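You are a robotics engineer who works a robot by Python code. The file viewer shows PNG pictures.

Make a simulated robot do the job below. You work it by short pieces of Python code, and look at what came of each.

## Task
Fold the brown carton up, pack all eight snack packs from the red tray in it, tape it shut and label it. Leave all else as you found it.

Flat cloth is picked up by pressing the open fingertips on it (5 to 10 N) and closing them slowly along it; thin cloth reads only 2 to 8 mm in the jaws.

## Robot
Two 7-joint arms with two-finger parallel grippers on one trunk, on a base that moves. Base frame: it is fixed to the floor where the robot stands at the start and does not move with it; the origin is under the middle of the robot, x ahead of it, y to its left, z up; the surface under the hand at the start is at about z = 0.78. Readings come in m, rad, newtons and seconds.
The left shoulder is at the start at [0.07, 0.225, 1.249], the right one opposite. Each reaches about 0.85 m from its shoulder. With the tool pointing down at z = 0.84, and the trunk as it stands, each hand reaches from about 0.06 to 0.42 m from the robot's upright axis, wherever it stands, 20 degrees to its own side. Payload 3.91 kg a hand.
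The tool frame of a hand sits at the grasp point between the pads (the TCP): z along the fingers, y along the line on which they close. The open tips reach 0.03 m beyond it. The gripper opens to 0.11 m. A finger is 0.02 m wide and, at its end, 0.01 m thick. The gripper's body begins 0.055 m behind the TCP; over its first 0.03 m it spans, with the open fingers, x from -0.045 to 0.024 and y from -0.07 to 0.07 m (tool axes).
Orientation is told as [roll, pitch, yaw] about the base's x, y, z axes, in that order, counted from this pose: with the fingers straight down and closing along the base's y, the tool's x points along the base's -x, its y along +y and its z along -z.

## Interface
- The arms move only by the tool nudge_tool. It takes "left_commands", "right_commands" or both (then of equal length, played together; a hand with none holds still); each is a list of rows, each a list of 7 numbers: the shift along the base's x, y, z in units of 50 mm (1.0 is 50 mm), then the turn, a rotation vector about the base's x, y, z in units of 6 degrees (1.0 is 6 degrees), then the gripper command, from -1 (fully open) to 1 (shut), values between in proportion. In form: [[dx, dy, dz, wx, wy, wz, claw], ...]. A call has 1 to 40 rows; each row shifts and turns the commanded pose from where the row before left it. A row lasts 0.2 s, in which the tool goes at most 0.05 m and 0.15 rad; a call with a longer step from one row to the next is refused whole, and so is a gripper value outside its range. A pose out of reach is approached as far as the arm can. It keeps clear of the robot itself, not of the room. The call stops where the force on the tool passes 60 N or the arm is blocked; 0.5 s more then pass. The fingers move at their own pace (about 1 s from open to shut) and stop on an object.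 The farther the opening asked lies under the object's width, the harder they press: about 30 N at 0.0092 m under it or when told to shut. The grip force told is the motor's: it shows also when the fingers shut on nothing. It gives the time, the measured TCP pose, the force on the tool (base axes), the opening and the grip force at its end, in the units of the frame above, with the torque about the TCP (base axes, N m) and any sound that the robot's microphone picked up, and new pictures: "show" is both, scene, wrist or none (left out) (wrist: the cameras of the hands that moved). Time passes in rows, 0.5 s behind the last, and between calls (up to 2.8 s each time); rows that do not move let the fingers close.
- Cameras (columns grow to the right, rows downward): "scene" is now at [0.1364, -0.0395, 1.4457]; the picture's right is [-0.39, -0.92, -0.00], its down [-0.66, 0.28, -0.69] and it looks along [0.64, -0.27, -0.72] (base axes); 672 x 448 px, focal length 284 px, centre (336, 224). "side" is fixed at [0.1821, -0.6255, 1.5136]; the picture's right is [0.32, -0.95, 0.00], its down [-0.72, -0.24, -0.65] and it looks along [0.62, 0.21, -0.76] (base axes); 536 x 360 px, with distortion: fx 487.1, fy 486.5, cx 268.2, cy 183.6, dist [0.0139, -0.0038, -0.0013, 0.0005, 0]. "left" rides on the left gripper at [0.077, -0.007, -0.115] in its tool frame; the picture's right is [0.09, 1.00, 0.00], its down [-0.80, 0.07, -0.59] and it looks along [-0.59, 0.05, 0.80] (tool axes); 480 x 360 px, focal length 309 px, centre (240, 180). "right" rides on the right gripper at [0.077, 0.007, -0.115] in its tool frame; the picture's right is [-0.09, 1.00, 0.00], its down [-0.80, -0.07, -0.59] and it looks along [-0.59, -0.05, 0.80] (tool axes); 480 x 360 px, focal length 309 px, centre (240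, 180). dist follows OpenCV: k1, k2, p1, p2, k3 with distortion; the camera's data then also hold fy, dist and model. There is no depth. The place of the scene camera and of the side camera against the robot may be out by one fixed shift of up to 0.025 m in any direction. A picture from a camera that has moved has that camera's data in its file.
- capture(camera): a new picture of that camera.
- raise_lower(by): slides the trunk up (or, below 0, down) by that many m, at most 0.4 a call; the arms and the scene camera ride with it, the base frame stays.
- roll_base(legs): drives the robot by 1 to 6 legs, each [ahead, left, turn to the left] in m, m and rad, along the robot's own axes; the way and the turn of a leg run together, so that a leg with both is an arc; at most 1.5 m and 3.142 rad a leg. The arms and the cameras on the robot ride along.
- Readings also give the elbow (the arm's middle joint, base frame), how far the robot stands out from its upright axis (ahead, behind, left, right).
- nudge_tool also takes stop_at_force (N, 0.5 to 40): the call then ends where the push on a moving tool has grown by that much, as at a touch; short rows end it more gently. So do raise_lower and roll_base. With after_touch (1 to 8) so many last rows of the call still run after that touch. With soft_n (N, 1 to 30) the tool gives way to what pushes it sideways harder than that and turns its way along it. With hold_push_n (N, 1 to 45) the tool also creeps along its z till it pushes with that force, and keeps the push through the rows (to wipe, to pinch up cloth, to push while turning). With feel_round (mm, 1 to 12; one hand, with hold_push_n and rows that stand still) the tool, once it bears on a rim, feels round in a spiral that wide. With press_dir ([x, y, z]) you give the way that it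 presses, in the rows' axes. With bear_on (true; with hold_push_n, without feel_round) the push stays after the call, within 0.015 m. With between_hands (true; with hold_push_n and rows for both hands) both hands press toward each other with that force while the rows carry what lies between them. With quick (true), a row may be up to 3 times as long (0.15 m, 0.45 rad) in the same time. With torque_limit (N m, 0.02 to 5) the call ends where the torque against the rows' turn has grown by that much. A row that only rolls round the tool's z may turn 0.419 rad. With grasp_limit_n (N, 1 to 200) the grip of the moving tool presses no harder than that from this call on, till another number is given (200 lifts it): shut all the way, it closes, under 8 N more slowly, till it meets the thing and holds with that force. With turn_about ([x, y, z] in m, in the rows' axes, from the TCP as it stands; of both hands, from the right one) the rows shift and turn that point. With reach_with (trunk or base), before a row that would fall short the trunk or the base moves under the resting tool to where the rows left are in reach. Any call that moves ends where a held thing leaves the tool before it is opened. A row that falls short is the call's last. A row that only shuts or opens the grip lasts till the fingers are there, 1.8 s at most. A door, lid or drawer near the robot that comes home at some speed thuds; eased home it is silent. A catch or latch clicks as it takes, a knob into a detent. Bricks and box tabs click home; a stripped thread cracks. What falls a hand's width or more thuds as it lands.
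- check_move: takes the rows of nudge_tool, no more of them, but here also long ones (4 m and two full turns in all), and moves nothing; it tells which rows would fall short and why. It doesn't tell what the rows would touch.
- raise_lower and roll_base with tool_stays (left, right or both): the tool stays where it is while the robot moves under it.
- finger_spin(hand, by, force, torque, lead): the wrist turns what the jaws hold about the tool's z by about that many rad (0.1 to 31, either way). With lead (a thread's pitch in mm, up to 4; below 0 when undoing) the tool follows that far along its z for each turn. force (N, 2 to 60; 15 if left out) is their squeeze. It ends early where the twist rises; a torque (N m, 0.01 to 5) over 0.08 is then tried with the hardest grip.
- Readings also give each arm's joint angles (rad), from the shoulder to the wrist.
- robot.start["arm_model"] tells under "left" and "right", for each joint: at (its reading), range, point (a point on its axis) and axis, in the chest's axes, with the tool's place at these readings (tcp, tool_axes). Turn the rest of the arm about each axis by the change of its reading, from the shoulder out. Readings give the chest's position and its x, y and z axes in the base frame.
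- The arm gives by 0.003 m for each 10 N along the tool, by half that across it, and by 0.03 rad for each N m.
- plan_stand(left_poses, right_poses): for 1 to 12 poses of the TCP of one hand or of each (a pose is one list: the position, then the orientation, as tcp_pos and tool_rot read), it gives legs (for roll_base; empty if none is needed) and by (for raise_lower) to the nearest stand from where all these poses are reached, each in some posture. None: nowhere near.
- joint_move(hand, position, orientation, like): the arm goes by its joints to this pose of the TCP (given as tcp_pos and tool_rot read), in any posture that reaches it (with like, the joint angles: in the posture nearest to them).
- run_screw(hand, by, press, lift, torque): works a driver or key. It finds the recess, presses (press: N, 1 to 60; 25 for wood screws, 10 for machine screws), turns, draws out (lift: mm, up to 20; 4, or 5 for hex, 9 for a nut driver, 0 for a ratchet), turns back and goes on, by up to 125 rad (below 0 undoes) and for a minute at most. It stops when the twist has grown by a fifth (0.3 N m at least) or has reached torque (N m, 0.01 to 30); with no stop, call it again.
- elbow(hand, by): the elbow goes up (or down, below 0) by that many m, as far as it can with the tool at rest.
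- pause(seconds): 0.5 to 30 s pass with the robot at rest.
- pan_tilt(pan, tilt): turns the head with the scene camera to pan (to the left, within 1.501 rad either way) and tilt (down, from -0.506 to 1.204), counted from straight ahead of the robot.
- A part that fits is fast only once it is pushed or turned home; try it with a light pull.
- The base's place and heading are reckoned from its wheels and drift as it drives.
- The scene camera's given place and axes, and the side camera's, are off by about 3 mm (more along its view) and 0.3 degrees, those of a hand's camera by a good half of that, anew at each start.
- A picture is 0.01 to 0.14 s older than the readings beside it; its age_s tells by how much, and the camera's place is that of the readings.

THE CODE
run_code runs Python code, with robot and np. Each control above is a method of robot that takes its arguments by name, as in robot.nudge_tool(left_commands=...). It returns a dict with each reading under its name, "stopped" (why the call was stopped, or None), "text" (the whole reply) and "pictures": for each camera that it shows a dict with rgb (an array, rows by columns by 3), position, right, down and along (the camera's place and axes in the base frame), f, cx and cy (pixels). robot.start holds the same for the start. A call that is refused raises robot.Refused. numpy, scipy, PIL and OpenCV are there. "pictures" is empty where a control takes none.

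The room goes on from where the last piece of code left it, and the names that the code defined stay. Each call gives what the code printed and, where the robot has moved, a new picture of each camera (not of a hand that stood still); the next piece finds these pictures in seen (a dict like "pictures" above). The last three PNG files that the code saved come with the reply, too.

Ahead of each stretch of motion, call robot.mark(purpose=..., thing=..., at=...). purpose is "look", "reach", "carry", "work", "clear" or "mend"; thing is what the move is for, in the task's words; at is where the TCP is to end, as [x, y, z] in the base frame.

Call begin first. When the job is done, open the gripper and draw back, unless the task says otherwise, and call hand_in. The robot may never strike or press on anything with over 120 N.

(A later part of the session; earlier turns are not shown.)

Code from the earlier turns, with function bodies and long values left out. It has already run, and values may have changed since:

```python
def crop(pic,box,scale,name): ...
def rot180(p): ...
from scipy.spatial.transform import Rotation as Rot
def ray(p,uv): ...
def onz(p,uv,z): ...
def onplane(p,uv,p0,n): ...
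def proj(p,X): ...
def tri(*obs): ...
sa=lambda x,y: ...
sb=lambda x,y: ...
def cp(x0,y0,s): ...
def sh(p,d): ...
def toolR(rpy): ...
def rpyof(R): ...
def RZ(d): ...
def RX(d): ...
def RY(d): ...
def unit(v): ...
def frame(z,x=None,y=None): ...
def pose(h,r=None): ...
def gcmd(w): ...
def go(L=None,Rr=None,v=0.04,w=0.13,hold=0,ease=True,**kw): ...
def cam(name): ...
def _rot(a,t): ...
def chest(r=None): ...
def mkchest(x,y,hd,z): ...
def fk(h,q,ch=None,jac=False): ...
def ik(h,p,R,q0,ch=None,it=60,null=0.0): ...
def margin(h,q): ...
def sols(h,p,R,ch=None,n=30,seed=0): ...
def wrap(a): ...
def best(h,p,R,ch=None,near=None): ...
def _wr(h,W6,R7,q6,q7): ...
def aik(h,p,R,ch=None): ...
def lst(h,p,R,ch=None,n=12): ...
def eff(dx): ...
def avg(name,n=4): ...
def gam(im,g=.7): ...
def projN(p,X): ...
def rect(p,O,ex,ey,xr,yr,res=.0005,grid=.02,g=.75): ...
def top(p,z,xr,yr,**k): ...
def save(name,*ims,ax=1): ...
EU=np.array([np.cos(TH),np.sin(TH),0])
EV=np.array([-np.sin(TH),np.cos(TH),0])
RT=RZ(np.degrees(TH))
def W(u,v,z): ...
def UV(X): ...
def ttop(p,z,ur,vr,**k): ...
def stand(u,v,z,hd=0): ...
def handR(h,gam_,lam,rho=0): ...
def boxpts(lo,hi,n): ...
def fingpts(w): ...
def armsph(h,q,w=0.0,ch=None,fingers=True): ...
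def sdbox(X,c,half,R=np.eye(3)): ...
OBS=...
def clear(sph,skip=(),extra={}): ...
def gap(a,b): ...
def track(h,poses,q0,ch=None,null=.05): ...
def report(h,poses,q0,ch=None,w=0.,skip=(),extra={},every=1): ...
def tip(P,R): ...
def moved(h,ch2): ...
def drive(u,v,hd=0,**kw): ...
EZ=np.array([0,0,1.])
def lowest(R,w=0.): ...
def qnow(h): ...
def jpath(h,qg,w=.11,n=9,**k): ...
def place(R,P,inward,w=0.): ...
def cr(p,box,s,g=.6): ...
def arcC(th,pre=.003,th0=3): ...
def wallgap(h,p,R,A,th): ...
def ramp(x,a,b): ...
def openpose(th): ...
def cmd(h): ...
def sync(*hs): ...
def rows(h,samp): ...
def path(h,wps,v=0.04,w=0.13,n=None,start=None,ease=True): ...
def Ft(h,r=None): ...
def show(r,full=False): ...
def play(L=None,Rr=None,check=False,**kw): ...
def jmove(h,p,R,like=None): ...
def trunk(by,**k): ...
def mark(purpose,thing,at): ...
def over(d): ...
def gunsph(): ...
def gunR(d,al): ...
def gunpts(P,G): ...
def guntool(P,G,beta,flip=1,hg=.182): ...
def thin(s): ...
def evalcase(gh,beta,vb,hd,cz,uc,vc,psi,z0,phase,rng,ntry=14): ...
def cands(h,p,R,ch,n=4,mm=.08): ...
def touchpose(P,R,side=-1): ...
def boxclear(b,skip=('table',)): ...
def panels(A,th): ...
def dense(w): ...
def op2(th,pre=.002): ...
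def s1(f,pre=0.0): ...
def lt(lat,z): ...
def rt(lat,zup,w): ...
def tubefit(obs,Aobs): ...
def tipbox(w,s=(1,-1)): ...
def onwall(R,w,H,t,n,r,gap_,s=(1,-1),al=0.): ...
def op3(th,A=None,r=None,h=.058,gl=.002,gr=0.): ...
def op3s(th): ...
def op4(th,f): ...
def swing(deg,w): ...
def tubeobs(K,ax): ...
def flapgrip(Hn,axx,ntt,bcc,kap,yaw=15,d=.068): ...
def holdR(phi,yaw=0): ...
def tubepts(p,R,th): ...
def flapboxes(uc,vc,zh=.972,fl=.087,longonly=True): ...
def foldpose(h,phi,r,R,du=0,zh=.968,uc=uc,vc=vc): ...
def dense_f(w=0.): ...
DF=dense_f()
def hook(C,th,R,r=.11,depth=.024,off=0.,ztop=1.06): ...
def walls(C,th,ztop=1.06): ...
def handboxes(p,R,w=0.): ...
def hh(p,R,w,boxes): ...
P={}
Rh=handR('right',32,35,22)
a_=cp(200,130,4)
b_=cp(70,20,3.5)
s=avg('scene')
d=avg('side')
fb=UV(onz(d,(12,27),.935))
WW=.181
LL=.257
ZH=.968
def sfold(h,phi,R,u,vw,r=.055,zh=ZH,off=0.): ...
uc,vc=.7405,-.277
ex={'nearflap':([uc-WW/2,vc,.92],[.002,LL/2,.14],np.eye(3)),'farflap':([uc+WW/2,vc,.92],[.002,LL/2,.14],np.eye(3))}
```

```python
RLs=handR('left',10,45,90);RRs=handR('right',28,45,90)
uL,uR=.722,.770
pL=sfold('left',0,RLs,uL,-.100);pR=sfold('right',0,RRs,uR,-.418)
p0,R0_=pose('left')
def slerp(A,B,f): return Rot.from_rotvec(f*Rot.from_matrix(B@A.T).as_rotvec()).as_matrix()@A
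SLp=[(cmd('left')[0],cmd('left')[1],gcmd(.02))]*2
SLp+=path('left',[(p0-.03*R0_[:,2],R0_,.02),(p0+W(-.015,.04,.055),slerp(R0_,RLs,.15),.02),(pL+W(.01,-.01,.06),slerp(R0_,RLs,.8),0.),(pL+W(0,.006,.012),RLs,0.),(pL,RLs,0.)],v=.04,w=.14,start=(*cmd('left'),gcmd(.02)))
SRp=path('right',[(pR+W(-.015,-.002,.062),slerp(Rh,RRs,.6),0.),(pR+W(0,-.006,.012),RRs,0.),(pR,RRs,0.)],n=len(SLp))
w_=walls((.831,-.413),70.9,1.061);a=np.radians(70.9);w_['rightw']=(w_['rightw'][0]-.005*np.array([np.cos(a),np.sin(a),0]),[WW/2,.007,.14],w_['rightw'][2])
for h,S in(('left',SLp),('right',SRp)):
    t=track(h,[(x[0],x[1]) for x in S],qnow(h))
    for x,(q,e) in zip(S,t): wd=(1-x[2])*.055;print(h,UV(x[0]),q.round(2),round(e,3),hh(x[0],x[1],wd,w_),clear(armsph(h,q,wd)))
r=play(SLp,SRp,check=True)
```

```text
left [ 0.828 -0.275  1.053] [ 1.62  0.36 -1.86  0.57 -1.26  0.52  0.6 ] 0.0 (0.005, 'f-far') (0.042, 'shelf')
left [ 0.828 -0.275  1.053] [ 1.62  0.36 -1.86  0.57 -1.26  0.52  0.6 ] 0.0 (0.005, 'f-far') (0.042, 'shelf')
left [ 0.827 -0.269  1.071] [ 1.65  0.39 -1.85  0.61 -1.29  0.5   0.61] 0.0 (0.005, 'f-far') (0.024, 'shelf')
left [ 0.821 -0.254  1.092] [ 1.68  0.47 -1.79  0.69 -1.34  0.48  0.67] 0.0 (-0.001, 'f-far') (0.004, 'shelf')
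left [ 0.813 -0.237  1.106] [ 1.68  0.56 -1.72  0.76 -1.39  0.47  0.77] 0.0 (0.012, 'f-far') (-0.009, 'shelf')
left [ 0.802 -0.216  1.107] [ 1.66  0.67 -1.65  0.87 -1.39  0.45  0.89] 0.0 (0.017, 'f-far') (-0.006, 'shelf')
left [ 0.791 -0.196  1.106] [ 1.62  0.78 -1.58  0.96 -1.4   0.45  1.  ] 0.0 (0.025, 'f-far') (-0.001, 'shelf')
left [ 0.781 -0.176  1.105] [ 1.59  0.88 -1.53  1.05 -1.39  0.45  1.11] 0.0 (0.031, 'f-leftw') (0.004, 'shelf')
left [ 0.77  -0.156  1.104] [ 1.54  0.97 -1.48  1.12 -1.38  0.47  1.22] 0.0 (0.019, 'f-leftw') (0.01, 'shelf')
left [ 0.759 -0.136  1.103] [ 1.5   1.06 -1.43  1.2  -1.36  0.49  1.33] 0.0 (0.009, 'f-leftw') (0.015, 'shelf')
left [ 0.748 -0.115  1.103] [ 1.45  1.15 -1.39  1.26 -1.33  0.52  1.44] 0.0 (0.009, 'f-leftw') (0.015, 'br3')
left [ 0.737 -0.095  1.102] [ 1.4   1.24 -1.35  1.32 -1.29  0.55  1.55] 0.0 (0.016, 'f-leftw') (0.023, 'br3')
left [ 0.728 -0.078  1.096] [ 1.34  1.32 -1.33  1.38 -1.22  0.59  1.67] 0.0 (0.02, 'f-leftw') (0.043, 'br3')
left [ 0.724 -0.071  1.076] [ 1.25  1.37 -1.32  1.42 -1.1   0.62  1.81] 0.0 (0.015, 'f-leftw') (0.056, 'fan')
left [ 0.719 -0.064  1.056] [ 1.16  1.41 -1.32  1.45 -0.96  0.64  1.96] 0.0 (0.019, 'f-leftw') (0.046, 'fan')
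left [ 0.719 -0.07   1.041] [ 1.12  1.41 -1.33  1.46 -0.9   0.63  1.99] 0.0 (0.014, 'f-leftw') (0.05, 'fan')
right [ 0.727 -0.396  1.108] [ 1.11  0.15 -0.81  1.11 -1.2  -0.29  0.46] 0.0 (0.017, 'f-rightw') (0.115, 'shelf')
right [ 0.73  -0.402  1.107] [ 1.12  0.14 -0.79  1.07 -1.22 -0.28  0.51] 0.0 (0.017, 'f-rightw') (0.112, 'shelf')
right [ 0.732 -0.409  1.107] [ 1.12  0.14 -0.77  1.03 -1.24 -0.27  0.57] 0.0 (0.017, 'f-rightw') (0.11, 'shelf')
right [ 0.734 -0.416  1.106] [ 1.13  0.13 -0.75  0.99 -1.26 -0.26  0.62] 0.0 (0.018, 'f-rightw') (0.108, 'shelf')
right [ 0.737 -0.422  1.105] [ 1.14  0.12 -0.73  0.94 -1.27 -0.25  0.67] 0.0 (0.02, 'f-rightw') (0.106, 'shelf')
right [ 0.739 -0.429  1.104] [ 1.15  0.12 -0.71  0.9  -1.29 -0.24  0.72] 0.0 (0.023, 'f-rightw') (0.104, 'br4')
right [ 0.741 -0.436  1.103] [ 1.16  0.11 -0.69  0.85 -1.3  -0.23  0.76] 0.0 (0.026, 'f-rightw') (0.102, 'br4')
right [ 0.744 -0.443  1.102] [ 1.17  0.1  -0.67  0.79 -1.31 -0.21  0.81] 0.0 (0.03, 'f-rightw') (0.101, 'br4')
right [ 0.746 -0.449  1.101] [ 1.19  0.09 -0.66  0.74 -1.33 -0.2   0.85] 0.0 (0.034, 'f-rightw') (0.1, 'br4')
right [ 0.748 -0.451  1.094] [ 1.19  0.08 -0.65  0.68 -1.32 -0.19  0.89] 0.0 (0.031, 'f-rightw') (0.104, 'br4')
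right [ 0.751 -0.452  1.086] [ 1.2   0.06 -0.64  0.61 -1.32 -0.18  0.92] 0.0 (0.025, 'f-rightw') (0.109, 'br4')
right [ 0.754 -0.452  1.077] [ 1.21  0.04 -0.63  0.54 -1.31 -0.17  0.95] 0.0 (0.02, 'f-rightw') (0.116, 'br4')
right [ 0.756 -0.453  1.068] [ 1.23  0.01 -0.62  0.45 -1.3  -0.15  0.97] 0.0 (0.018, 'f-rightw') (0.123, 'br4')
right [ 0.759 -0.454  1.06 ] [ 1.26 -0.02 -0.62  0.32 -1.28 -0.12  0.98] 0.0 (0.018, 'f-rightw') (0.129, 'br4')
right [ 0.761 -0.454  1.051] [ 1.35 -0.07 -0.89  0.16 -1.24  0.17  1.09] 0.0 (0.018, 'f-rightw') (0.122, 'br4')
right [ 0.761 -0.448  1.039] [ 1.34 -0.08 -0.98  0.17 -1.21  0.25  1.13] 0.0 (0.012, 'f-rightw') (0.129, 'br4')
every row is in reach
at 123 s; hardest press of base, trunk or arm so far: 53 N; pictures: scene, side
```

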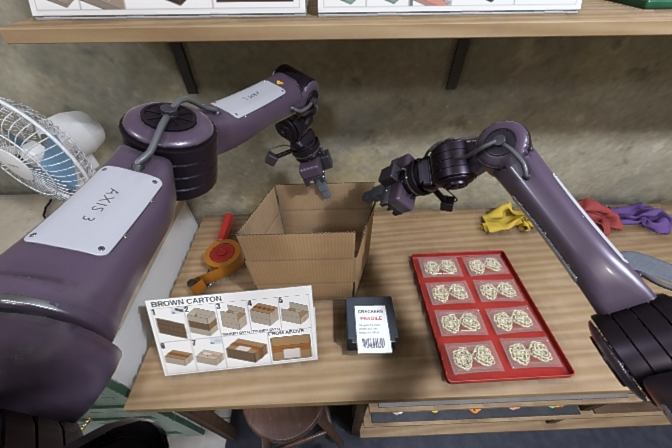

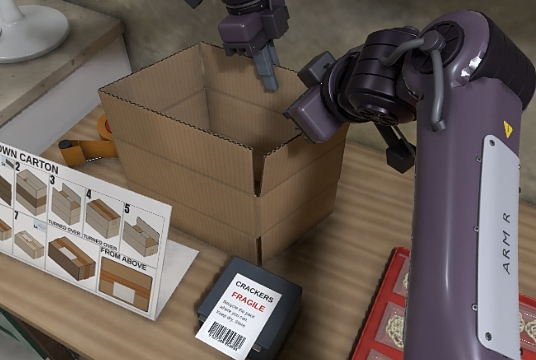

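```python
Rl1=RT@RX(-24)@RT.T@R0_
print((RT.T@Rl1)[:,2])
pL1=pL+W(.008,-.004,.06);pR1=pR+W(-.012,-.002,.058)
SLp=[(cmd('left')[0],cmd('left')[1],gcmd(.025))]
SLp+=path('left',[(W(.828,-.245,1.085),slerp(R0_,Rl1,.8),.025),(W(.826,-.222,1.102),Rl1,.025),(W(.80,-.18,1.105),slerp(Rl1,RLs,.3),.02),(pL1,RLs,0.)],v=.04,w=.14,start=(*cmd('left'),gcmd(.025)))
SRp=path('right',[(pR1,RRs,0.)],n=len(SLp))
for h,S in(('left',SLp),('right',SRp)):
    t=track(h,[(x[0],x[1]) for x in S],qnow(h))
    for x,(q,e) in zip(S,t): wd=(1-x[2])*.055;print(h,UV(x[0]),q.round(2),round(e,3),hh(x[0],x[1],wd,w_),clear(armsph(h,q,wd)))
```

```text
[ 0.014 -0.667 -0.745]
left [ 0.828 -0.275  1.053] [ 1.62  0.36 -1.86  0.57 -1.26  0.52  0.6 ] 0.0 (0.008, 'f-far') (0.042, 'shelf')
left [ 0.828 -0.269  1.059] [ 1.61  0.44 -1.8   0.64 -1.25  0.51  0.6 ] 0.0 (0.008, 'f-far') (0.039, 'shelf')
left [ 0.828 -0.257  1.072] [ 1.59  0.56 -1.7   0.73 -1.21  0.54  0.59] 0.0 (0.008, 'f-far') (0.038, 'shelf')
left [ 0.828 -0.244  1.086] [ 1.56  0.66 -1.63  0.78 -1.18  0.61  0.56] 0.0 (0.008, 'f-far') (0.039, 'shelf')
left [ 0.824 -0.218  1.102] [ 1.55  0.76 -1.58  0.84 -1.19  0.66  0.56] 0.0 (0.013, 'f-far') (0.033, 'shelf')
left [ 0.816 -0.205  1.103] [ 1.52  0.82 -1.51  0.9  -1.21  0.63  0.69] 0.0 (0.012, 'f-far') (0.034, 'shelf')
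left [ 0.808 -0.192  1.104] [ 1.48  0.88 -1.45  0.97 -1.22  0.6   0.81] 0.0 (0.011, 'f-far') (0.035, 'shelf')
left [ 0.8   -0.179  1.105] [ 1.45  0.94 -1.39  1.03 -1.23  0.58  0.95] 0.0 (0.018, 'f-far') (0.036, 'shelf')
left [ 0.79  -0.165  1.104] [ 1.4   1.01 -1.33  1.1  -1.23  0.56  1.08] 0.0 (0.023, 'f-leftw') (0.036, 'br3')
left [ 0.78  -0.151  1.104] [ 1.36  1.07 -1.28  1.16 -1.23  0.56  1.22] 0.0 (0.016, 'f-leftw') (0.029, 'br3')
left [ 0.77  -0.137  1.103] [ 1.31  1.13 -1.24  1.22 -1.22  0.56  1.35] 0.0 (0.01, 'f-leftw') (0.027, 'br3')
left [ 0.761 -0.123  1.103] [ 1.26  1.19 -1.2   1.28 -1.2   0.56  1.49] 0.0 (0.008, 'f-leftw') (0.031, 'br3')
left [ 0.751 -0.109  1.102] [ 1.22  1.25 -1.17  1.33 -1.18  0.57  1.63] 0.0 (0.011, 'f-leftw') (0.039, 'br3')
left [ 0.741 -0.095  1.102] [ 1.17  1.31 -1.14  1.38 -1.16  0.58  1.77] 0.0 (0.018, 'f-leftw') (0.048, 'br3')
left [ 0.732 -0.081  1.101] [ 1.13  1.37 -1.12  1.43 -1.13  0.59  1.91] 0.0 (0.023, 'f-leftw') (0.057, 'fan')
left [ 0.727 -0.074  1.101] [ 1.11  1.39 -1.11  1.45 -1.12  0.6   1.98] 0.0 (0.027, 'f-leftw') (0.051, 'fan')
right [ 0.727 -0.394  1.108] [ 1.11  0.15 -0.81  1.11 -1.2  -0.29  0.46] 0.0 (0.017, 'f-rightw') (0.115, 'shelf')
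right [ 0.728 -0.398  1.108] [ 1.11  0.14 -0.79  1.08 -1.22 -0.28  0.52] 0.0 (0.017, 'f-rightw') (0.113, 'shelf')
right [ 0.73  -0.402  1.107] [ 1.12  0.13 -0.77  1.05 -1.23 -0.28  0.57] 0.0 (0.017, 'f-rightw') (0.111, 'shelf')
right [ 0.731 -0.406  1.106] [ 1.12  0.12 -0.75  1.01 -1.25 -0.27  0.63] 0.0 (0.017, 'f-rightw') (0.109, 'shelf')
right [ 0.733 -0.41   1.105] [ 1.12  0.11 -0.74  0.98 -1.26 -0.27  0.68] 0.0 (0.017, 'f-rightw') (0.108, 'shelf')
right [ 0.735 -0.414  1.105] [ 1.13  0.11 -0.72  0.95 -1.28 -0.26  0.74] 0.0 (0.017, 'f-rightw') (0.107, 'shelf')
right [ 0.736 -0.418  1.104] [ 1.13  0.1  -0.7   0.91 -1.29 -0.25  0.79] 0.0 (0.018, 'f-rightw') (0.106, 'br4')
right [ 0.738 -0.421  1.103] [ 1.14  0.09 -0.68  0.87 -1.3  -0.25  0.84] 0.0 (0.018, 'f-rightw') (0.105, 'br4')
right [ 0.739 -0.425  1.102] [ 1.15  0.08 -0.66  0.84 -1.31 -0.24  0.89] 0.0 (0.02, 'f-rightw') (0.104, 'br4')
right [ 0.741 -0.429  1.101] [ 1.15  0.08 -0.64  0.8  -1.32 -0.24  0.95] 0.0 (0.021, 'f-rightw') (0.104, 'br4')
right [ 0.742 -0.433  1.101] [ 1.16  0.07 -0.62  0.76 -1.33 -0.23  1.  ] 0.0 (0.023, 'f-rightw') (0.104, 'br4')
right [ 0.744 -0.437  1.1  ] [ 1.17  0.06 -0.61  0.72 -1.34 -0.22  1.05] 0.0 (0.024, 'f-rightw') (0.105, 'br4')
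right [ 0.745 -0.441  1.099] [ 1.18  0.06 -0.59  0.68 -1.35 -0.22  1.1 ] 0.0 (0.026, 'f-rightw') (0.105, 'br4')
right [ 0.747 -0.445  1.098] [ 1.19  0.05 -0.57  0.63 -1.35 -0.21  1.14] 0.0 (0.028, 'f-rightw') (0.107, 'br4')
right [ 0.749 -0.449  1.098] [ 1.2   0.04 -0.56  0.59 -1.36 -0.21  1.19] 0.0 (0.03, 'f-rightw') (0.108, 'br4')
right [ 0.749 -0.45   1.097] [ 1.2   0.04 -0.55  0.57 -1.36 -0.2   1.22] 0.0 (0.031, 'f-rightw') (0.109, 'br4')
at 123 s; hardest press of base, trunk or arm so far: 53 N; pictures: none, as the robot has not moved
```

```python
pL1=pL+W(.008,-.004,.063)
SLp=[(cmd('left')[0],cmd('left')[1],gcmd(.025))]
SLp+=path('left',[(W(.828,-.245,1.086),slerp(R0_,Rl1,.8),.025),(W(.826,-.222,1.104),Rl1,.025),(W(.80,-.18,1.108),slerp(Rl1,RLs,.3),.02),(pL1,RLs,0.)],v=.04,w=.14,start=(*cmd('left'),gcmd(.025)))
SRp=[(*cmd('right'),1.)]+path('right',[(pR1,RRs,0.)],n=len(SLp)-1)
mark('reach','brown carton: the two short flaps',pL1)
r=play(SLp,SRp)
r=drive(.107,-.287,-6,tool_stays='both');sync()
s=avg('scene');d=avg('side')
save('a.png',cr(s,(240,130,520,320),4,.8));save('b.png',cr(d,(70,20,400,280),3.5,.8))
```

```text
t 127.7 stopped None | base [0.0501, -0.3008, -0.496] chest z 1.3263
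  left uvz [ 0.727 -0.07   1.103] z [ 0.13 -0.7  -0.7 ] F [ 0.6 -0.4  0. ] T [-0.02 -0.    0.01] w 0.0 gf 22.7 q [ 1.08  1.38 -1.06  1.43 -1.15  0.59  1.96]
  right uvz [ 0.748 -0.447  1.1  ] z [ 0.33  0.71 -0.62] F [-0.1 -0.   0.3] T [ 0.   -0.01  0.03] w 0.0001 gf 23.2 q [ 1.21  0.03 -0.55  0.56 -1.35 -0.2   1.22]
  dev left [ 0.4  3.3 -0.6] mm 0.3 deg
  dev right [-1.6  3.8  2.9] mm 0.2 deg
leg [0.003 0.   ] 0.20802067342093578
t 130.3 stopped None | base [0.0558, -0.302, -0.293] chest z 1.3261
  left uvz [ 0.726 -0.068  1.105] z [ 0.13 -0.71 -0.69] F [-0.8 -0.  -0.5] T [-0.01 -0.02 -0.01] w 0.0 gf 22.3 q [ 1.28  1.   -1.18  1.22 -1.26  0.51  1.87]
  right uvz [ 0.746 -0.445  1.101] z [ 0.33  0.71 -0.63] F [-0.5  0.  -0.4] T [-0.01 -0.02  0.02] w 0.0001 gf 22.9 q [ 0.97  0.35 -0.38  1.02 -1.43 -0.25  1.42]
stand [ 0.11  -0.287  0.   ] -6.2876633973331195
at 130 s; hardest press of base, trunk or arm so far: 53 N; pictures: scene, right, left, side, a.png, b.png
```

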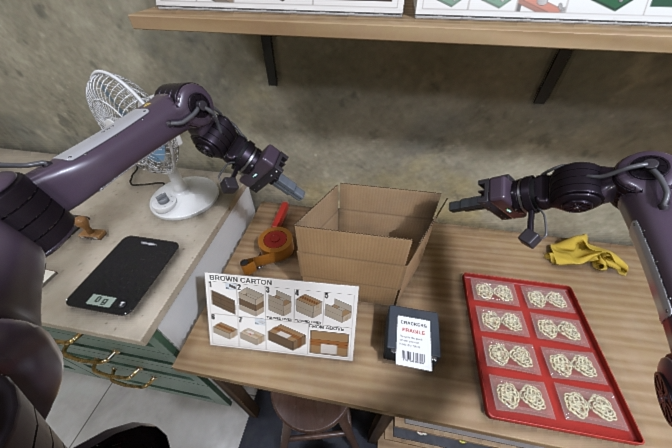

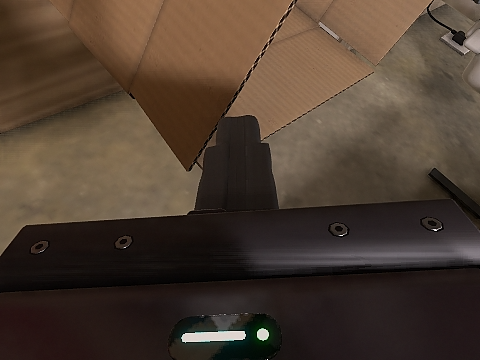

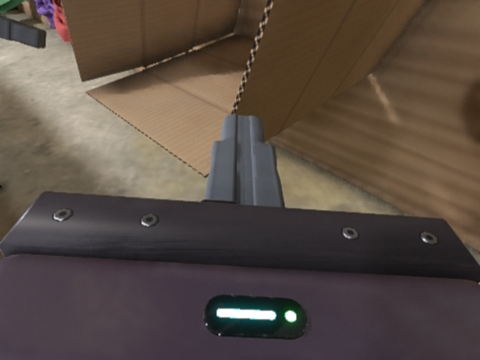

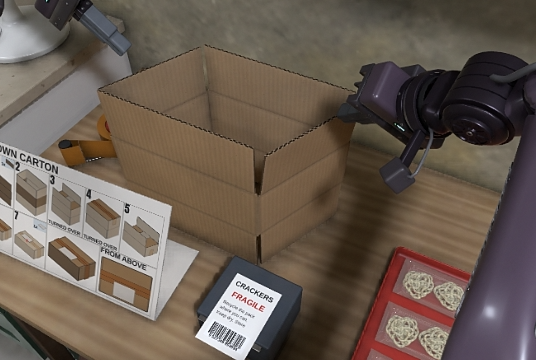

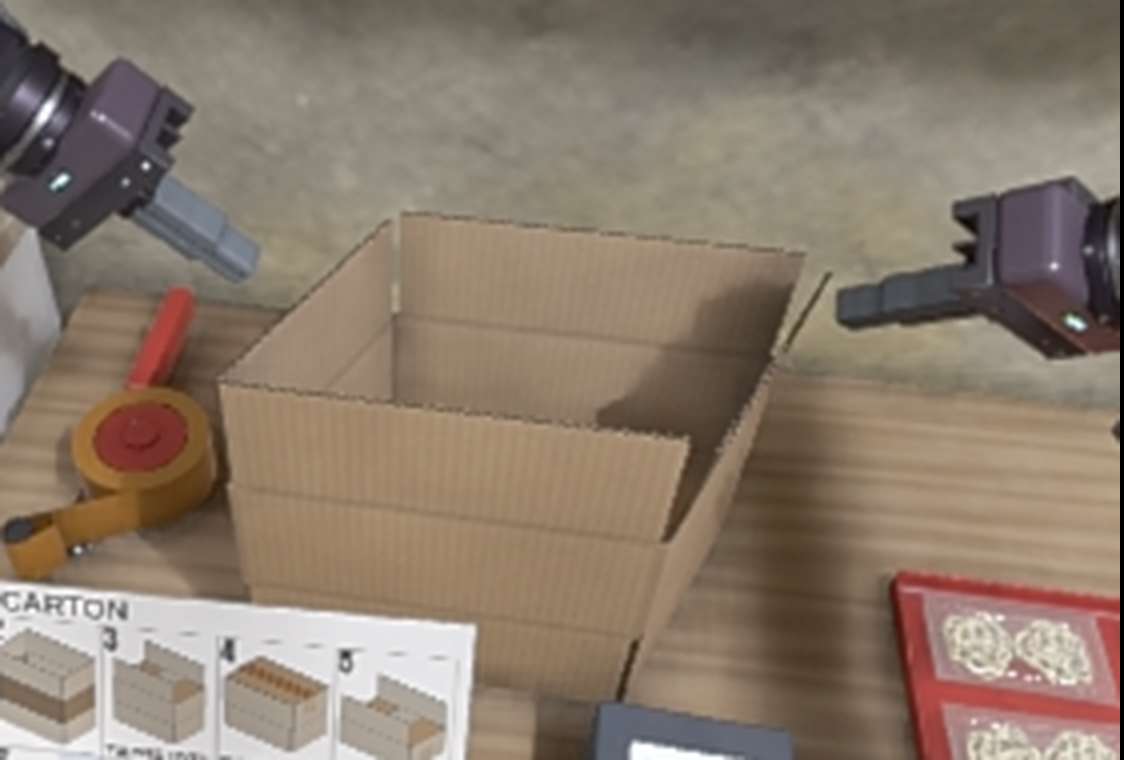

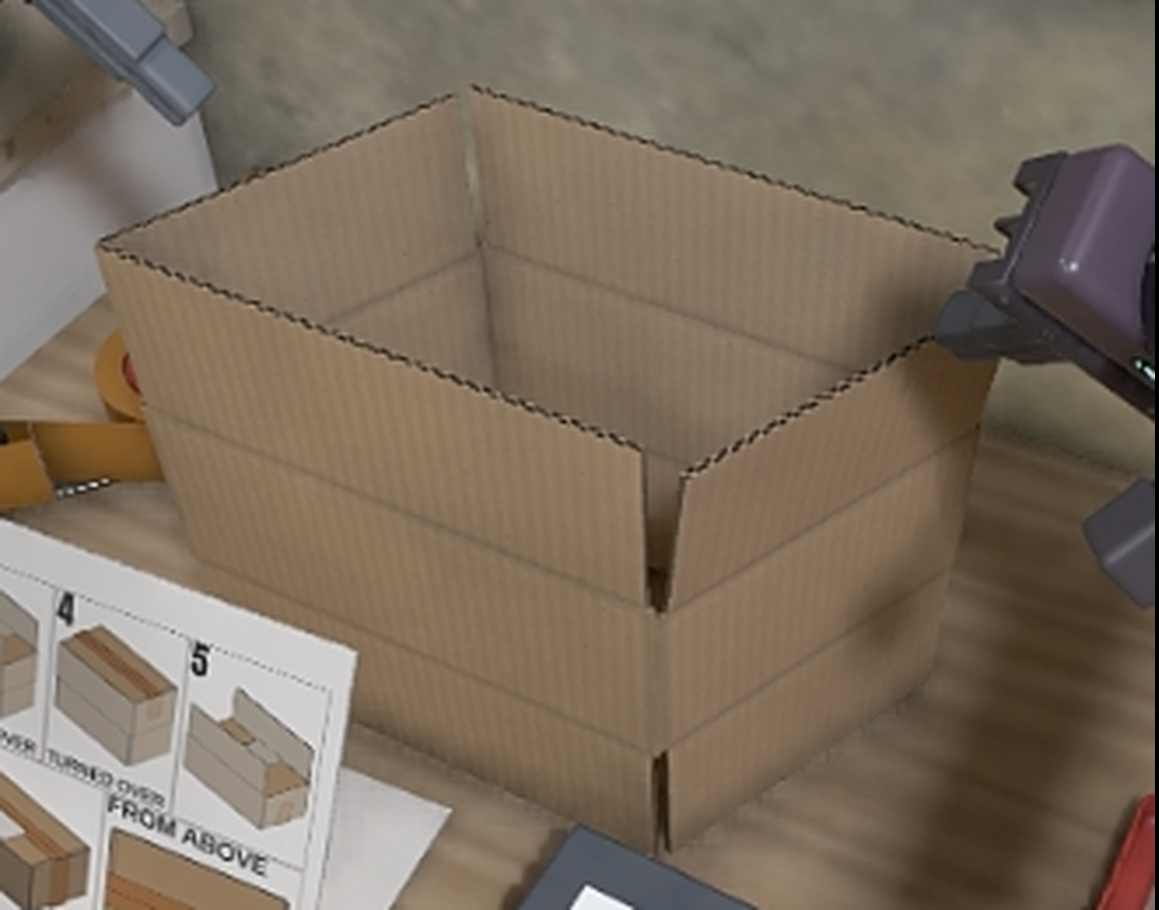

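```python
a_=cp(240,130,4)
for k,x,y,z in(('A',(219,381),(100,246),1.06),('B',(401,213),(472,88),1.06),('C',(806,254),(998,253),1.06),('D',(689,438),(642,449),1.06),('Dh',(664,543),(657,609),.971),('Cf',(830,272),None,1.055)):
    print(k,UV(onz(s,a_(*x),z)),UV(onz(d,b_(*y),z)) if y else '', UV(tri((s,a_(*x)),(d,b_(*y)))[0]) if y else '')
# fingertips as seen by the fixed side camera against the odometry
for h in('left','right'):
    p,R=pose(h);print(h,(proj(d,p+.03*R[:,2])+.5-[70,20])*3.5,(proj(s,p+.03*R[:,2])+.5-[240,130])*4)
```

```text
A [ 0.659 -0.097  1.06 ] [ 0.659 -0.098  1.06 ] [ 0.66  -0.096  1.059]
B [ 0.825 -0.167  1.06 ] [ 0.825 -0.167  1.06 ] [ 0.825 -0.167  1.06 ]
C [ 0.832 -0.418  1.06 ] [ 0.83  -0.417  1.06 ] [ 0.83  -0.417  1.061]
D [ 0.666 -0.349  1.06 ] [ 0.665 -0.347  1.06 ] [ 0.664 -0.348  1.062]
Dh [ 0.665 -0.351  0.971] [ 0.665 -0.351  0.971] [ 0.665 -0.351  0.971]
Cf [ 0.824 -0.433  1.055]  
left [185.309 100.826] [238.313 263.93 ]
right [945.05  321.355] [836.475 309.861]
at 130 s; hardest press of base, trunk or arm so far: 53 N; pictures: none, as the robot has not moved
```

```python
uL,uR=.715,.773;vwL,vwR=-.148,-.405
pL=sfold('left',0,RLs,uL,-.104);pR=sfold('right',0,RRs,uR,-.420)
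n=5
SLp=path('left',[(pL+W(0,.006,.02),RLs,0.),(pL,RLs,0.)],n=n);SRp=path('right',[(pR+W(0,-.006,.02),RRs,0.),(pR,RRs,0.)],n=n)
for f in(.25,.5,.75,1):
    SLp.append((sfold('left',0,RLs,uL,-.104+f*(vwL+.104)),RLs,1.));SRp.append((sfold('right',0,RRs,uR,-.420+f*(vwR+.420)),RRs,1.))
for phi in(10,20,30,40):
    SLp.append((sfold('left',phi,RLs,uL,vwL),RLs,1.));SRp.append((sfold('right',phi,RRs,uR,vwR),RRs,1.))
mark('work','brown carton: fold in the short flaps',SLp[-1][0])
r=play(SLp,SRp)
s=avg('scene');d=avg('side')
save('a.png',cr(s,(240,130,520,320),4,.8));save('b.png',cr(d,(70,20,400,280),3.5,.8))
```

```text
t 133.2 stopped None | base [0.0559, -0.302, -0.293] chest z 1.3256
  left uvz [ 0.711 -0.155  1.033] z [ 0.13 -0.7  -0.7 ] F [-2.3 10.8  2.5] T [ 0.05 -0.02  0.04] w 0.0 gf 22.8 q [ 1.09  0.9  -1.14  1.35 -1.06  0.34  2.01]
  right uvz [ 0.767 -0.402  1.032] z [ 0.34  0.7  -0.63] F [  2.7 -10.3   1.4] T [-0.13 -0.   -0.04] w 0.0001 gf 23.4 q [ 0.97  0.28 -0.59  0.87 -1.2  -0.15  1.33]
  dev left [-1.3  4.2  0.3] mm 0.7 deg
  dev right [ 2.4 -6.4 -0.4] mm 0.6 deg
at 133 s; hardest press of base, trunk or arm so far: 53 N; pictures: scene, right, left, side, a.png, b.png
```

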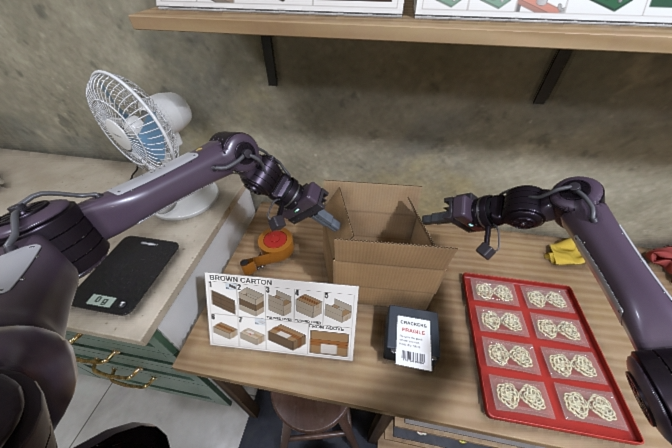

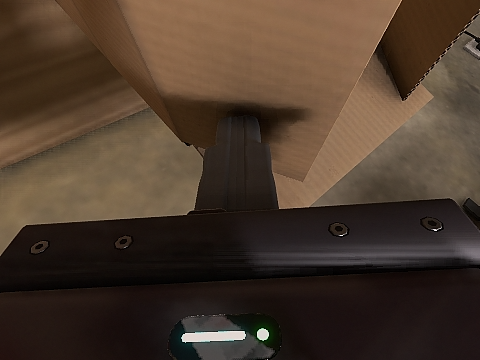

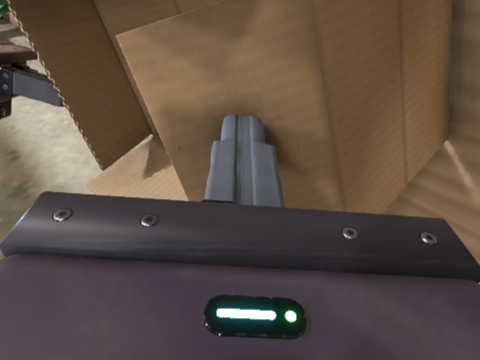

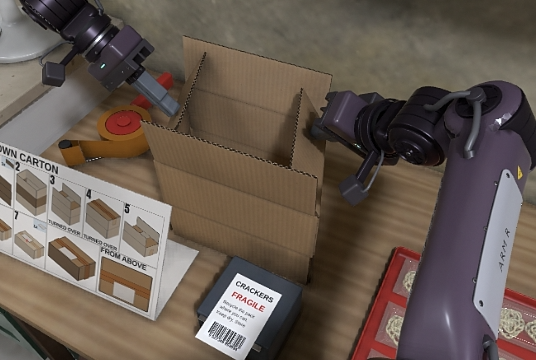

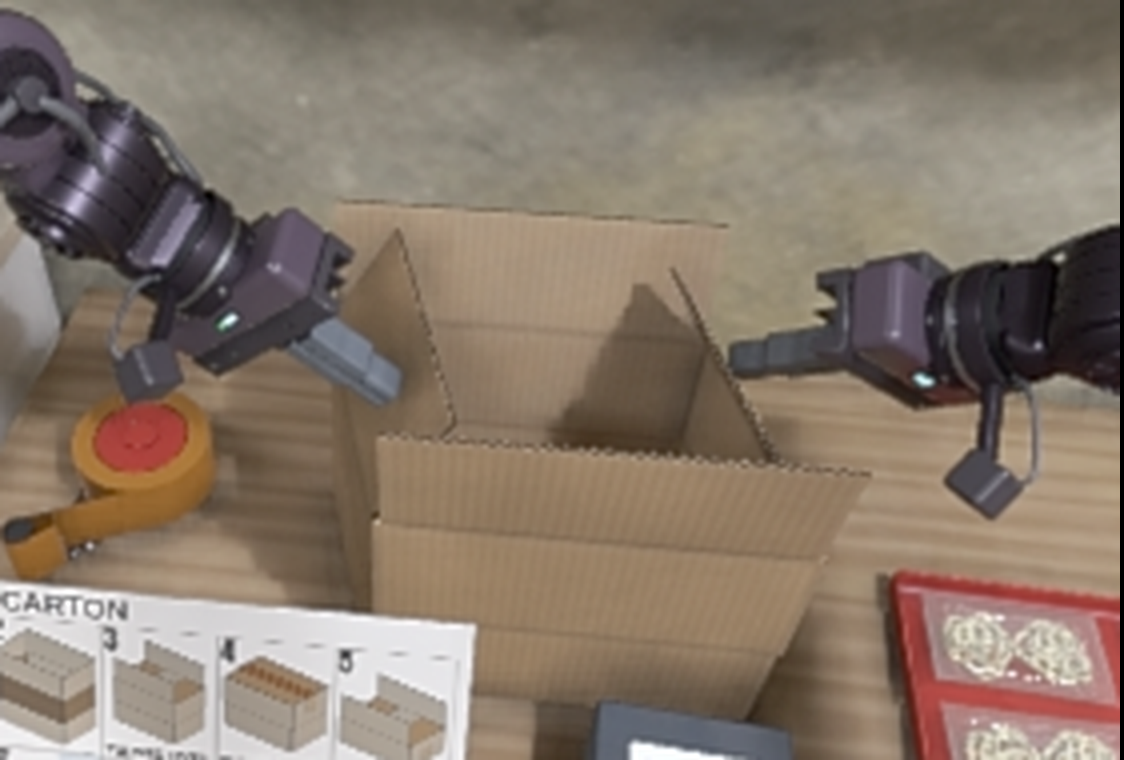

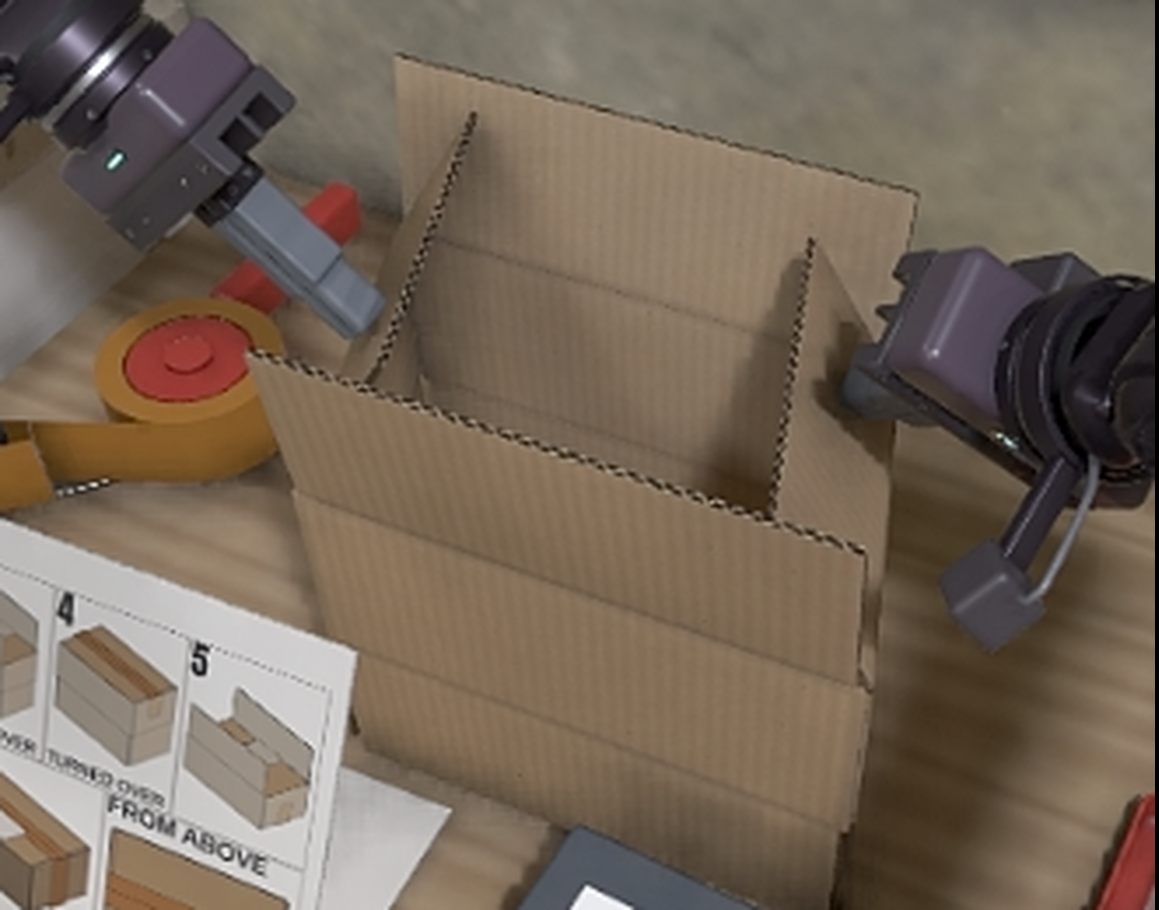

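```python
for k,x,y,z in(('A',(377,435),(248,351),1.06),('B',(336,202),(397,55),1.06),('C',(728,226),(918,193),1.06),('D',(870,475),(864,550),1.06),('Dh',(826,560),(866,688),.971),('Ah',(376,520),(294,491),.971),('Dl',(781,657),(847,830),.87),('LfFar',(399,229),(474,113),1.04),('RfFar',(672,268),(811,239),1.04)):
    X,e=tri((s,a_(*x)),(d,b_(*y)));print(k,UV(onz(s,a_(*x),z)),UV(onz(d,b_(*y),z)),UV(X),e)
print(UV(onz(d,b_(363,748),.78)),UV(onz(d,b_(356,733),.78)))
for h in('left','right'):
    p,R=pose(h);print(h,UV(p+.03*R[:,2]))
```

```text
A [ 0.637 -0.189  1.06 ] [ 0.638 -0.19   1.06 ] [ 0.639 -0.188  1.058] [0.0001, 0.0001]
B [ 0.828 -0.123  1.06 ] [ 0.83  -0.122  1.06 ] [ 0.828 -0.124  1.061] [0.0005, 0.0005]
C [ 0.851 -0.371  1.06 ] [ 0.851 -0.373  1.06 ] [ 0.854 -0.372  1.058] [0.0002, 0.0002]
D [ 0.659 -0.439  1.06 ] [ 0.659 -0.438  1.06 ] [ 0.658 -0.439  1.061] [0.0003, 0.0003]
Dh [ 0.67  -0.442  0.971] [ 0.67  -0.442  0.971] [ 0.669 -0.442  0.972] [0.0001, 0.0001]
Ah [ 0.649 -0.185  0.971] [ 0.647 -0.184  0.971] [ 0.646 -0.186  0.974] [0.0007, 0.0007]
Dl [ 0.667 -0.442  0.87 ] [ 0.669 -0.441  0.87 ] [ 0.668 -0.441  0.87 ] [0.0008, 0.0008]
LfFar [ 0.834 -0.164  1.04 ] [ 0.833 -0.16   1.04 ] [ 0.826 -0.165  1.046] [0.0002, 0.0002]
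RfFar [ 0.828 -0.341  1.04 ] [ 0.825 -0.337  1.04 ] [ 0.819 -0.34   1.046] [0.0007, 0.0007]
[ 0.648 -0.185  0.78 ] [ 0.654 -0.176  0.78 ]
left [ 0.714 -0.176  1.012]
right [ 0.777 -0.381  1.014]
at 133 s; hardest press of base, trunk or arm so far: 53 N; pictures: none, as the robot has not moved
```

```python
SLp=[];SRp=[]
for phi,f in((30,0),(20,0),(12,.15),(7,.6),(7,1)):
    SLp.append((sfold('left',phi,RLs,uL+f*(.740-uL),vwL),RLs,1.));SRp.append((sfold('right',phi,RRs,uR+f*(.748-uR),vwR),RRs,1.))
mark('mend','brown carton: let the tube spring back to square',SLp[-1][0])
r=play(SLp,SRp)
s=avg('scene');d=avg('side')
save('a.png',cr(s,(240,130,520,320),4,.8));save('b.png',cr(d,(70,20,400,280),3.5,.8))
```

```text
t 135.4 stopped None | base [0.0559, -0.302, -0.293] chest z 1.3255
  left uvz [ 0.736 -0.126  1.041] z [ 0.13 -0.71 -0.7 ] F [0.1 1.1 0.2] T [0.03 0.02 0.  ] w 0.0 gf 22.2 q [ 1.16  0.86 -1.17  1.17 -1.14  0.42  1.9 ]
  right uvz [ 0.744 -0.432  1.039] z [ 0.33  0.71 -0.62] F [-0.3 -1.   0.1] T [0.01 0.   0.01] w 0.0001 gf 22.9 q [ 0.9   0.38 -0.53  1.02 -1.26 -0.14  1.38]
  dev left [-0.8 -0.9 -1.1] mm 0.3 deg
  dev right [ 4.6 -3.  -0.9] mm 0.3 deg
at 136 s; hardest press of base, trunk or arm so far: 53 N; pictures: scene, right, left, side, a.png, b.png
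```

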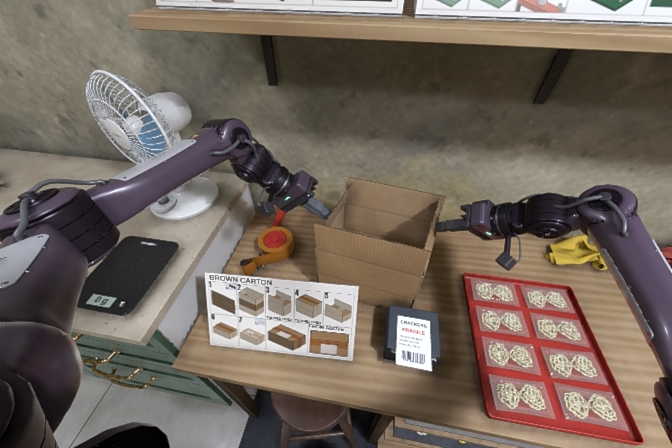

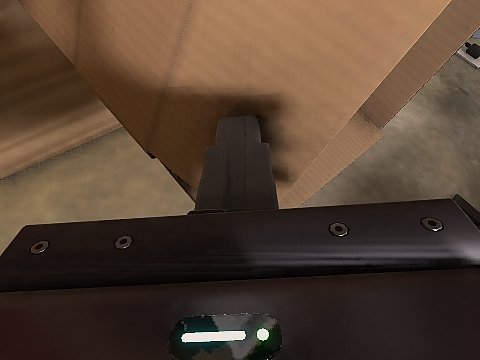

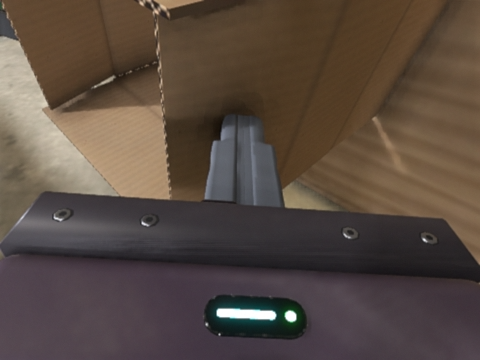

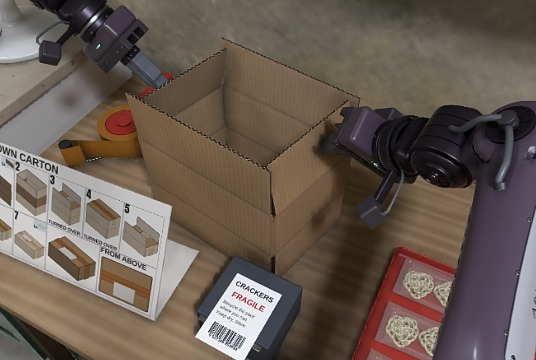

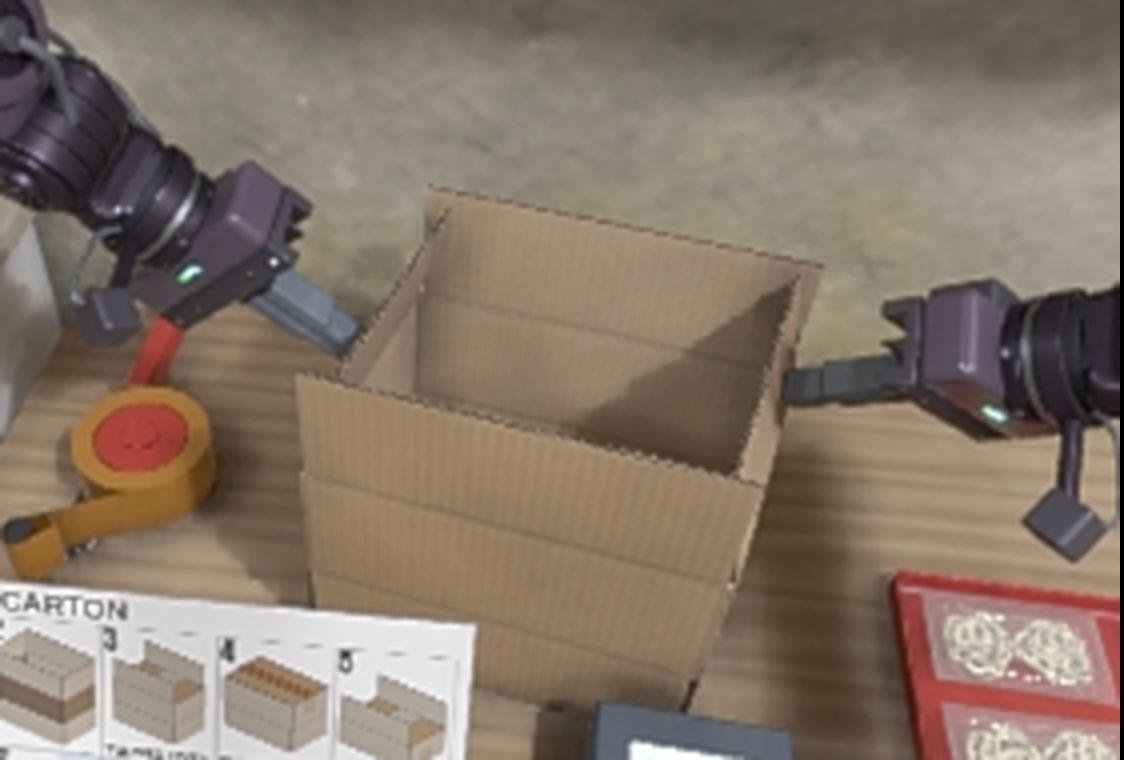

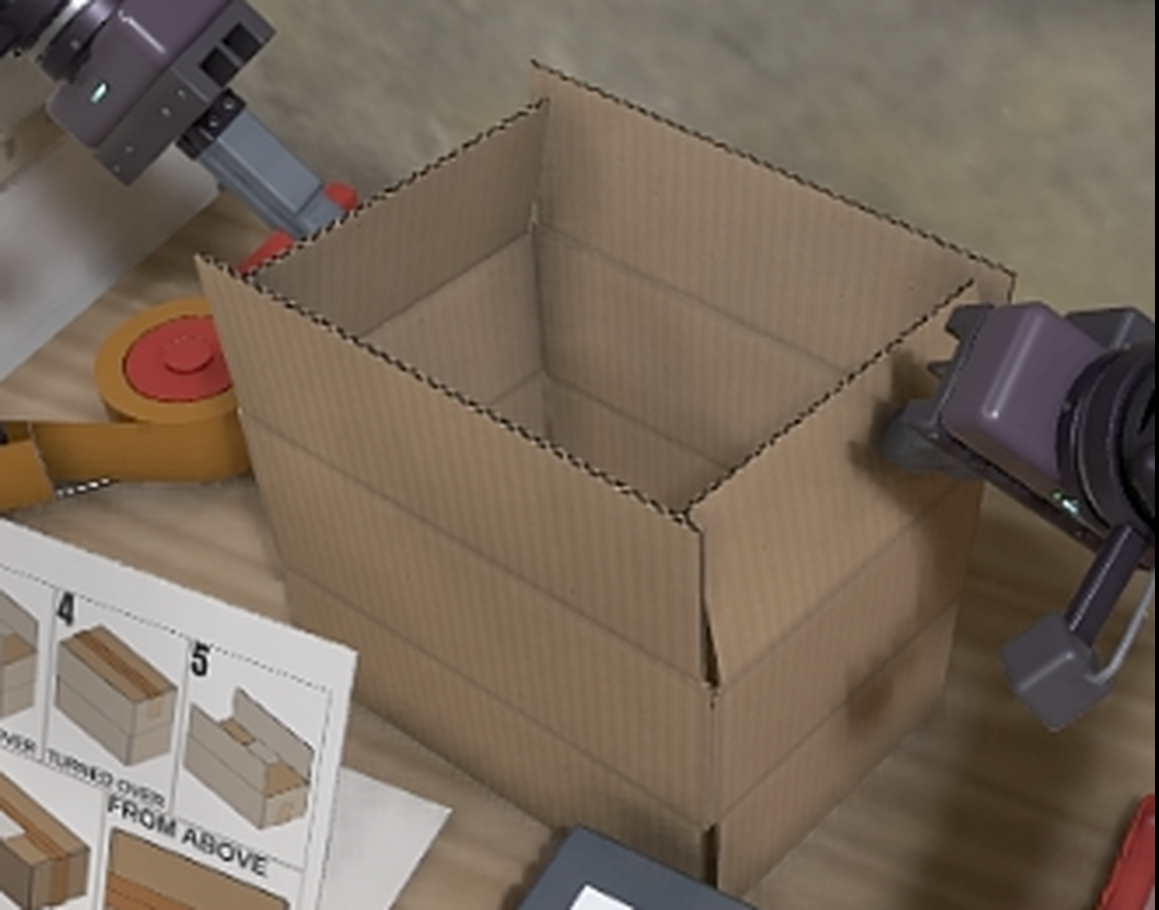

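```python
Q={}
for k,x,y,z in(('A',(297,374),(196,256),1.06),('B',(429,186),(532,62),1.06),('C',(824,267),(1015,274),1.06),('D',(758,485),(701,530),1.06),('Dh',(733,585),(714,688),.971),('Ah',(301,474),(240,410),.971),('Bh',(423,288),(535,222),.971),('LfFar',(449,209),(548,99),1.056),('RfFar',(800,272),(972,281),1.056),('RfNear',(738,470),(689,512),1.056)):
    X,e=tri((s,a_(*x)),(d,b_(*y)));Q[k]=(UV(onz(s,a_(*x),z))+UV(onz(d,b_(*y),z)))/2;print(k,Q[k],UV(X),e)
ang=lambda a:np.degrees(np.arctan2(a[1],a[0]))
print('long',ang(Q['A']-Q['D']),ang(Q['B']-Q['C']),ang(Q['Ah']-Q['Dh']),'short',ang(Q['C']-Q['D']),ang(Q['B']-Q['A']),ang(Q['RfFar']-Q['RfNear']))
print('centre',(Q['A']+Q['B']+Q['C']+Q['D'])/4)
for h in('left','right'):
    p,R=pose(h);print(h,UV(p+.03*R[:,2]))
```

```text
A [ 0.672 -0.136  1.06 ] [ 0.671 -0.138  1.062] [0.0001, 0.0001]
B [ 0.856 -0.179  1.06 ] [ 0.854 -0.18   1.061] [0.0004, 0.0004]
C [ 0.821 -0.428  1.06 ] [ 0.822 -0.428  1.059] [0.0001, 0.0001]
D [ 0.641 -0.384  1.06 ] [ 0.643 -0.384  1.057] [0.0003, 0.0003]
Dh [ 0.642 -0.39   0.971] [ 0.643 -0.39   0.97 ] [0.0006, 0.0006]
Ah [ 0.675 -0.133  0.971] [ 0.674 -0.134  0.972] [0.0004, 0.0004]
Bh [ 0.854 -0.177  0.971] [ 0.847 -0.179  0.977] [0.0016, 0.0016]
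LfFar [ 0.839 -0.197  1.056] [ 0.842 -0.195  1.054] [0.0004, 0.0004]
RfFar [ 0.816 -0.414  1.056] [ 0.814 -0.414  1.058] [0.0016, 0.0016]
RfNear [ 0.651 -0.375  1.056] [ 0.652 -0.374  1.055] [0.0014, 0.0014]
long 82.70846539281989 82.14136604318143 82.7863075602683 short -13.679746744215558 -13.243926373310197 -13.294352550567718
centre [ 0.748 -0.282  1.06 ]
left [ 0.74  -0.147  1.02 ]
right [ 0.754 -0.41   1.021]
at 136 s; hardest press of base, trunk or arm so far: 53 N; pictures: none, as the robot has not moved
```

```python
def both(seq):
    return [(sfold('left',a[0],RLs,a[1],a[2]),RLs,1.) for a in seq],[(sfold('right',a[3],RRs,a[4],a[5]),RRs,1.) for a in seq]
seq=[(0,.742,-.146, 0,.752,-.409),
     (0,.752,-.145, 0,.746,-.409),
     (0,.762,-.149, 0,.738,-.408),
     (8,.762,-.155, 8,.738,-.408),
     (18,.761,-.156,18,.739,-.408),
     (28,.756,-.155,28,.742,-.408),
     (38,.750,-.154,38,.746,-.409),
     (48,.745,-.153,48,.749,-.409),
     (58,.742,-.152,58,.751,-.409)]
SLp,SRp=both(seq)
mark('work','brown carton: fold in the short flaps',SLp[-1][0])
r=play(SLp,SRp)
s=avg('scene');d=avg('side')
save('a.png',cr(s,(240,130,520,320),4,.8));save('b.png',cr(d,(70,20,400,280),3.5,.8))
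```

```text
t 137.7 stopped None | base [0.0559, -0.302, -0.293] chest z 1.3278
  left uvz [ 0.74  -0.172  1.027] z [ 0.14 -0.7  -0.7 ] F [ 3.  10.3  5.1] T [ 0.21 -0.06 -0.02] w 0.0 gf 22.3 q [ 1.14  0.78 -1.18  1.18 -1.06  0.34  1.96]
  right uvz [ 0.738 -0.391  1.027] z [ 0.34  0.7  -0.63] F [-4.1 -9.4  6. ] T [-0.08  0.14  0.05] w 0.0001 gf 24.0 q [ 0.86  0.32 -0.56  1.05 -1.2  -0.2   1.4 ]
  dev left [1.2 3.  3.7] mm 1.0 deg
  dev right [-4.1 -4.2  4.1] mm 0.5 deg
at 138 s; hardest press of base, trunk or arm so far: 53 N; pictures: scene, right, left, side, a.png, b.png
```

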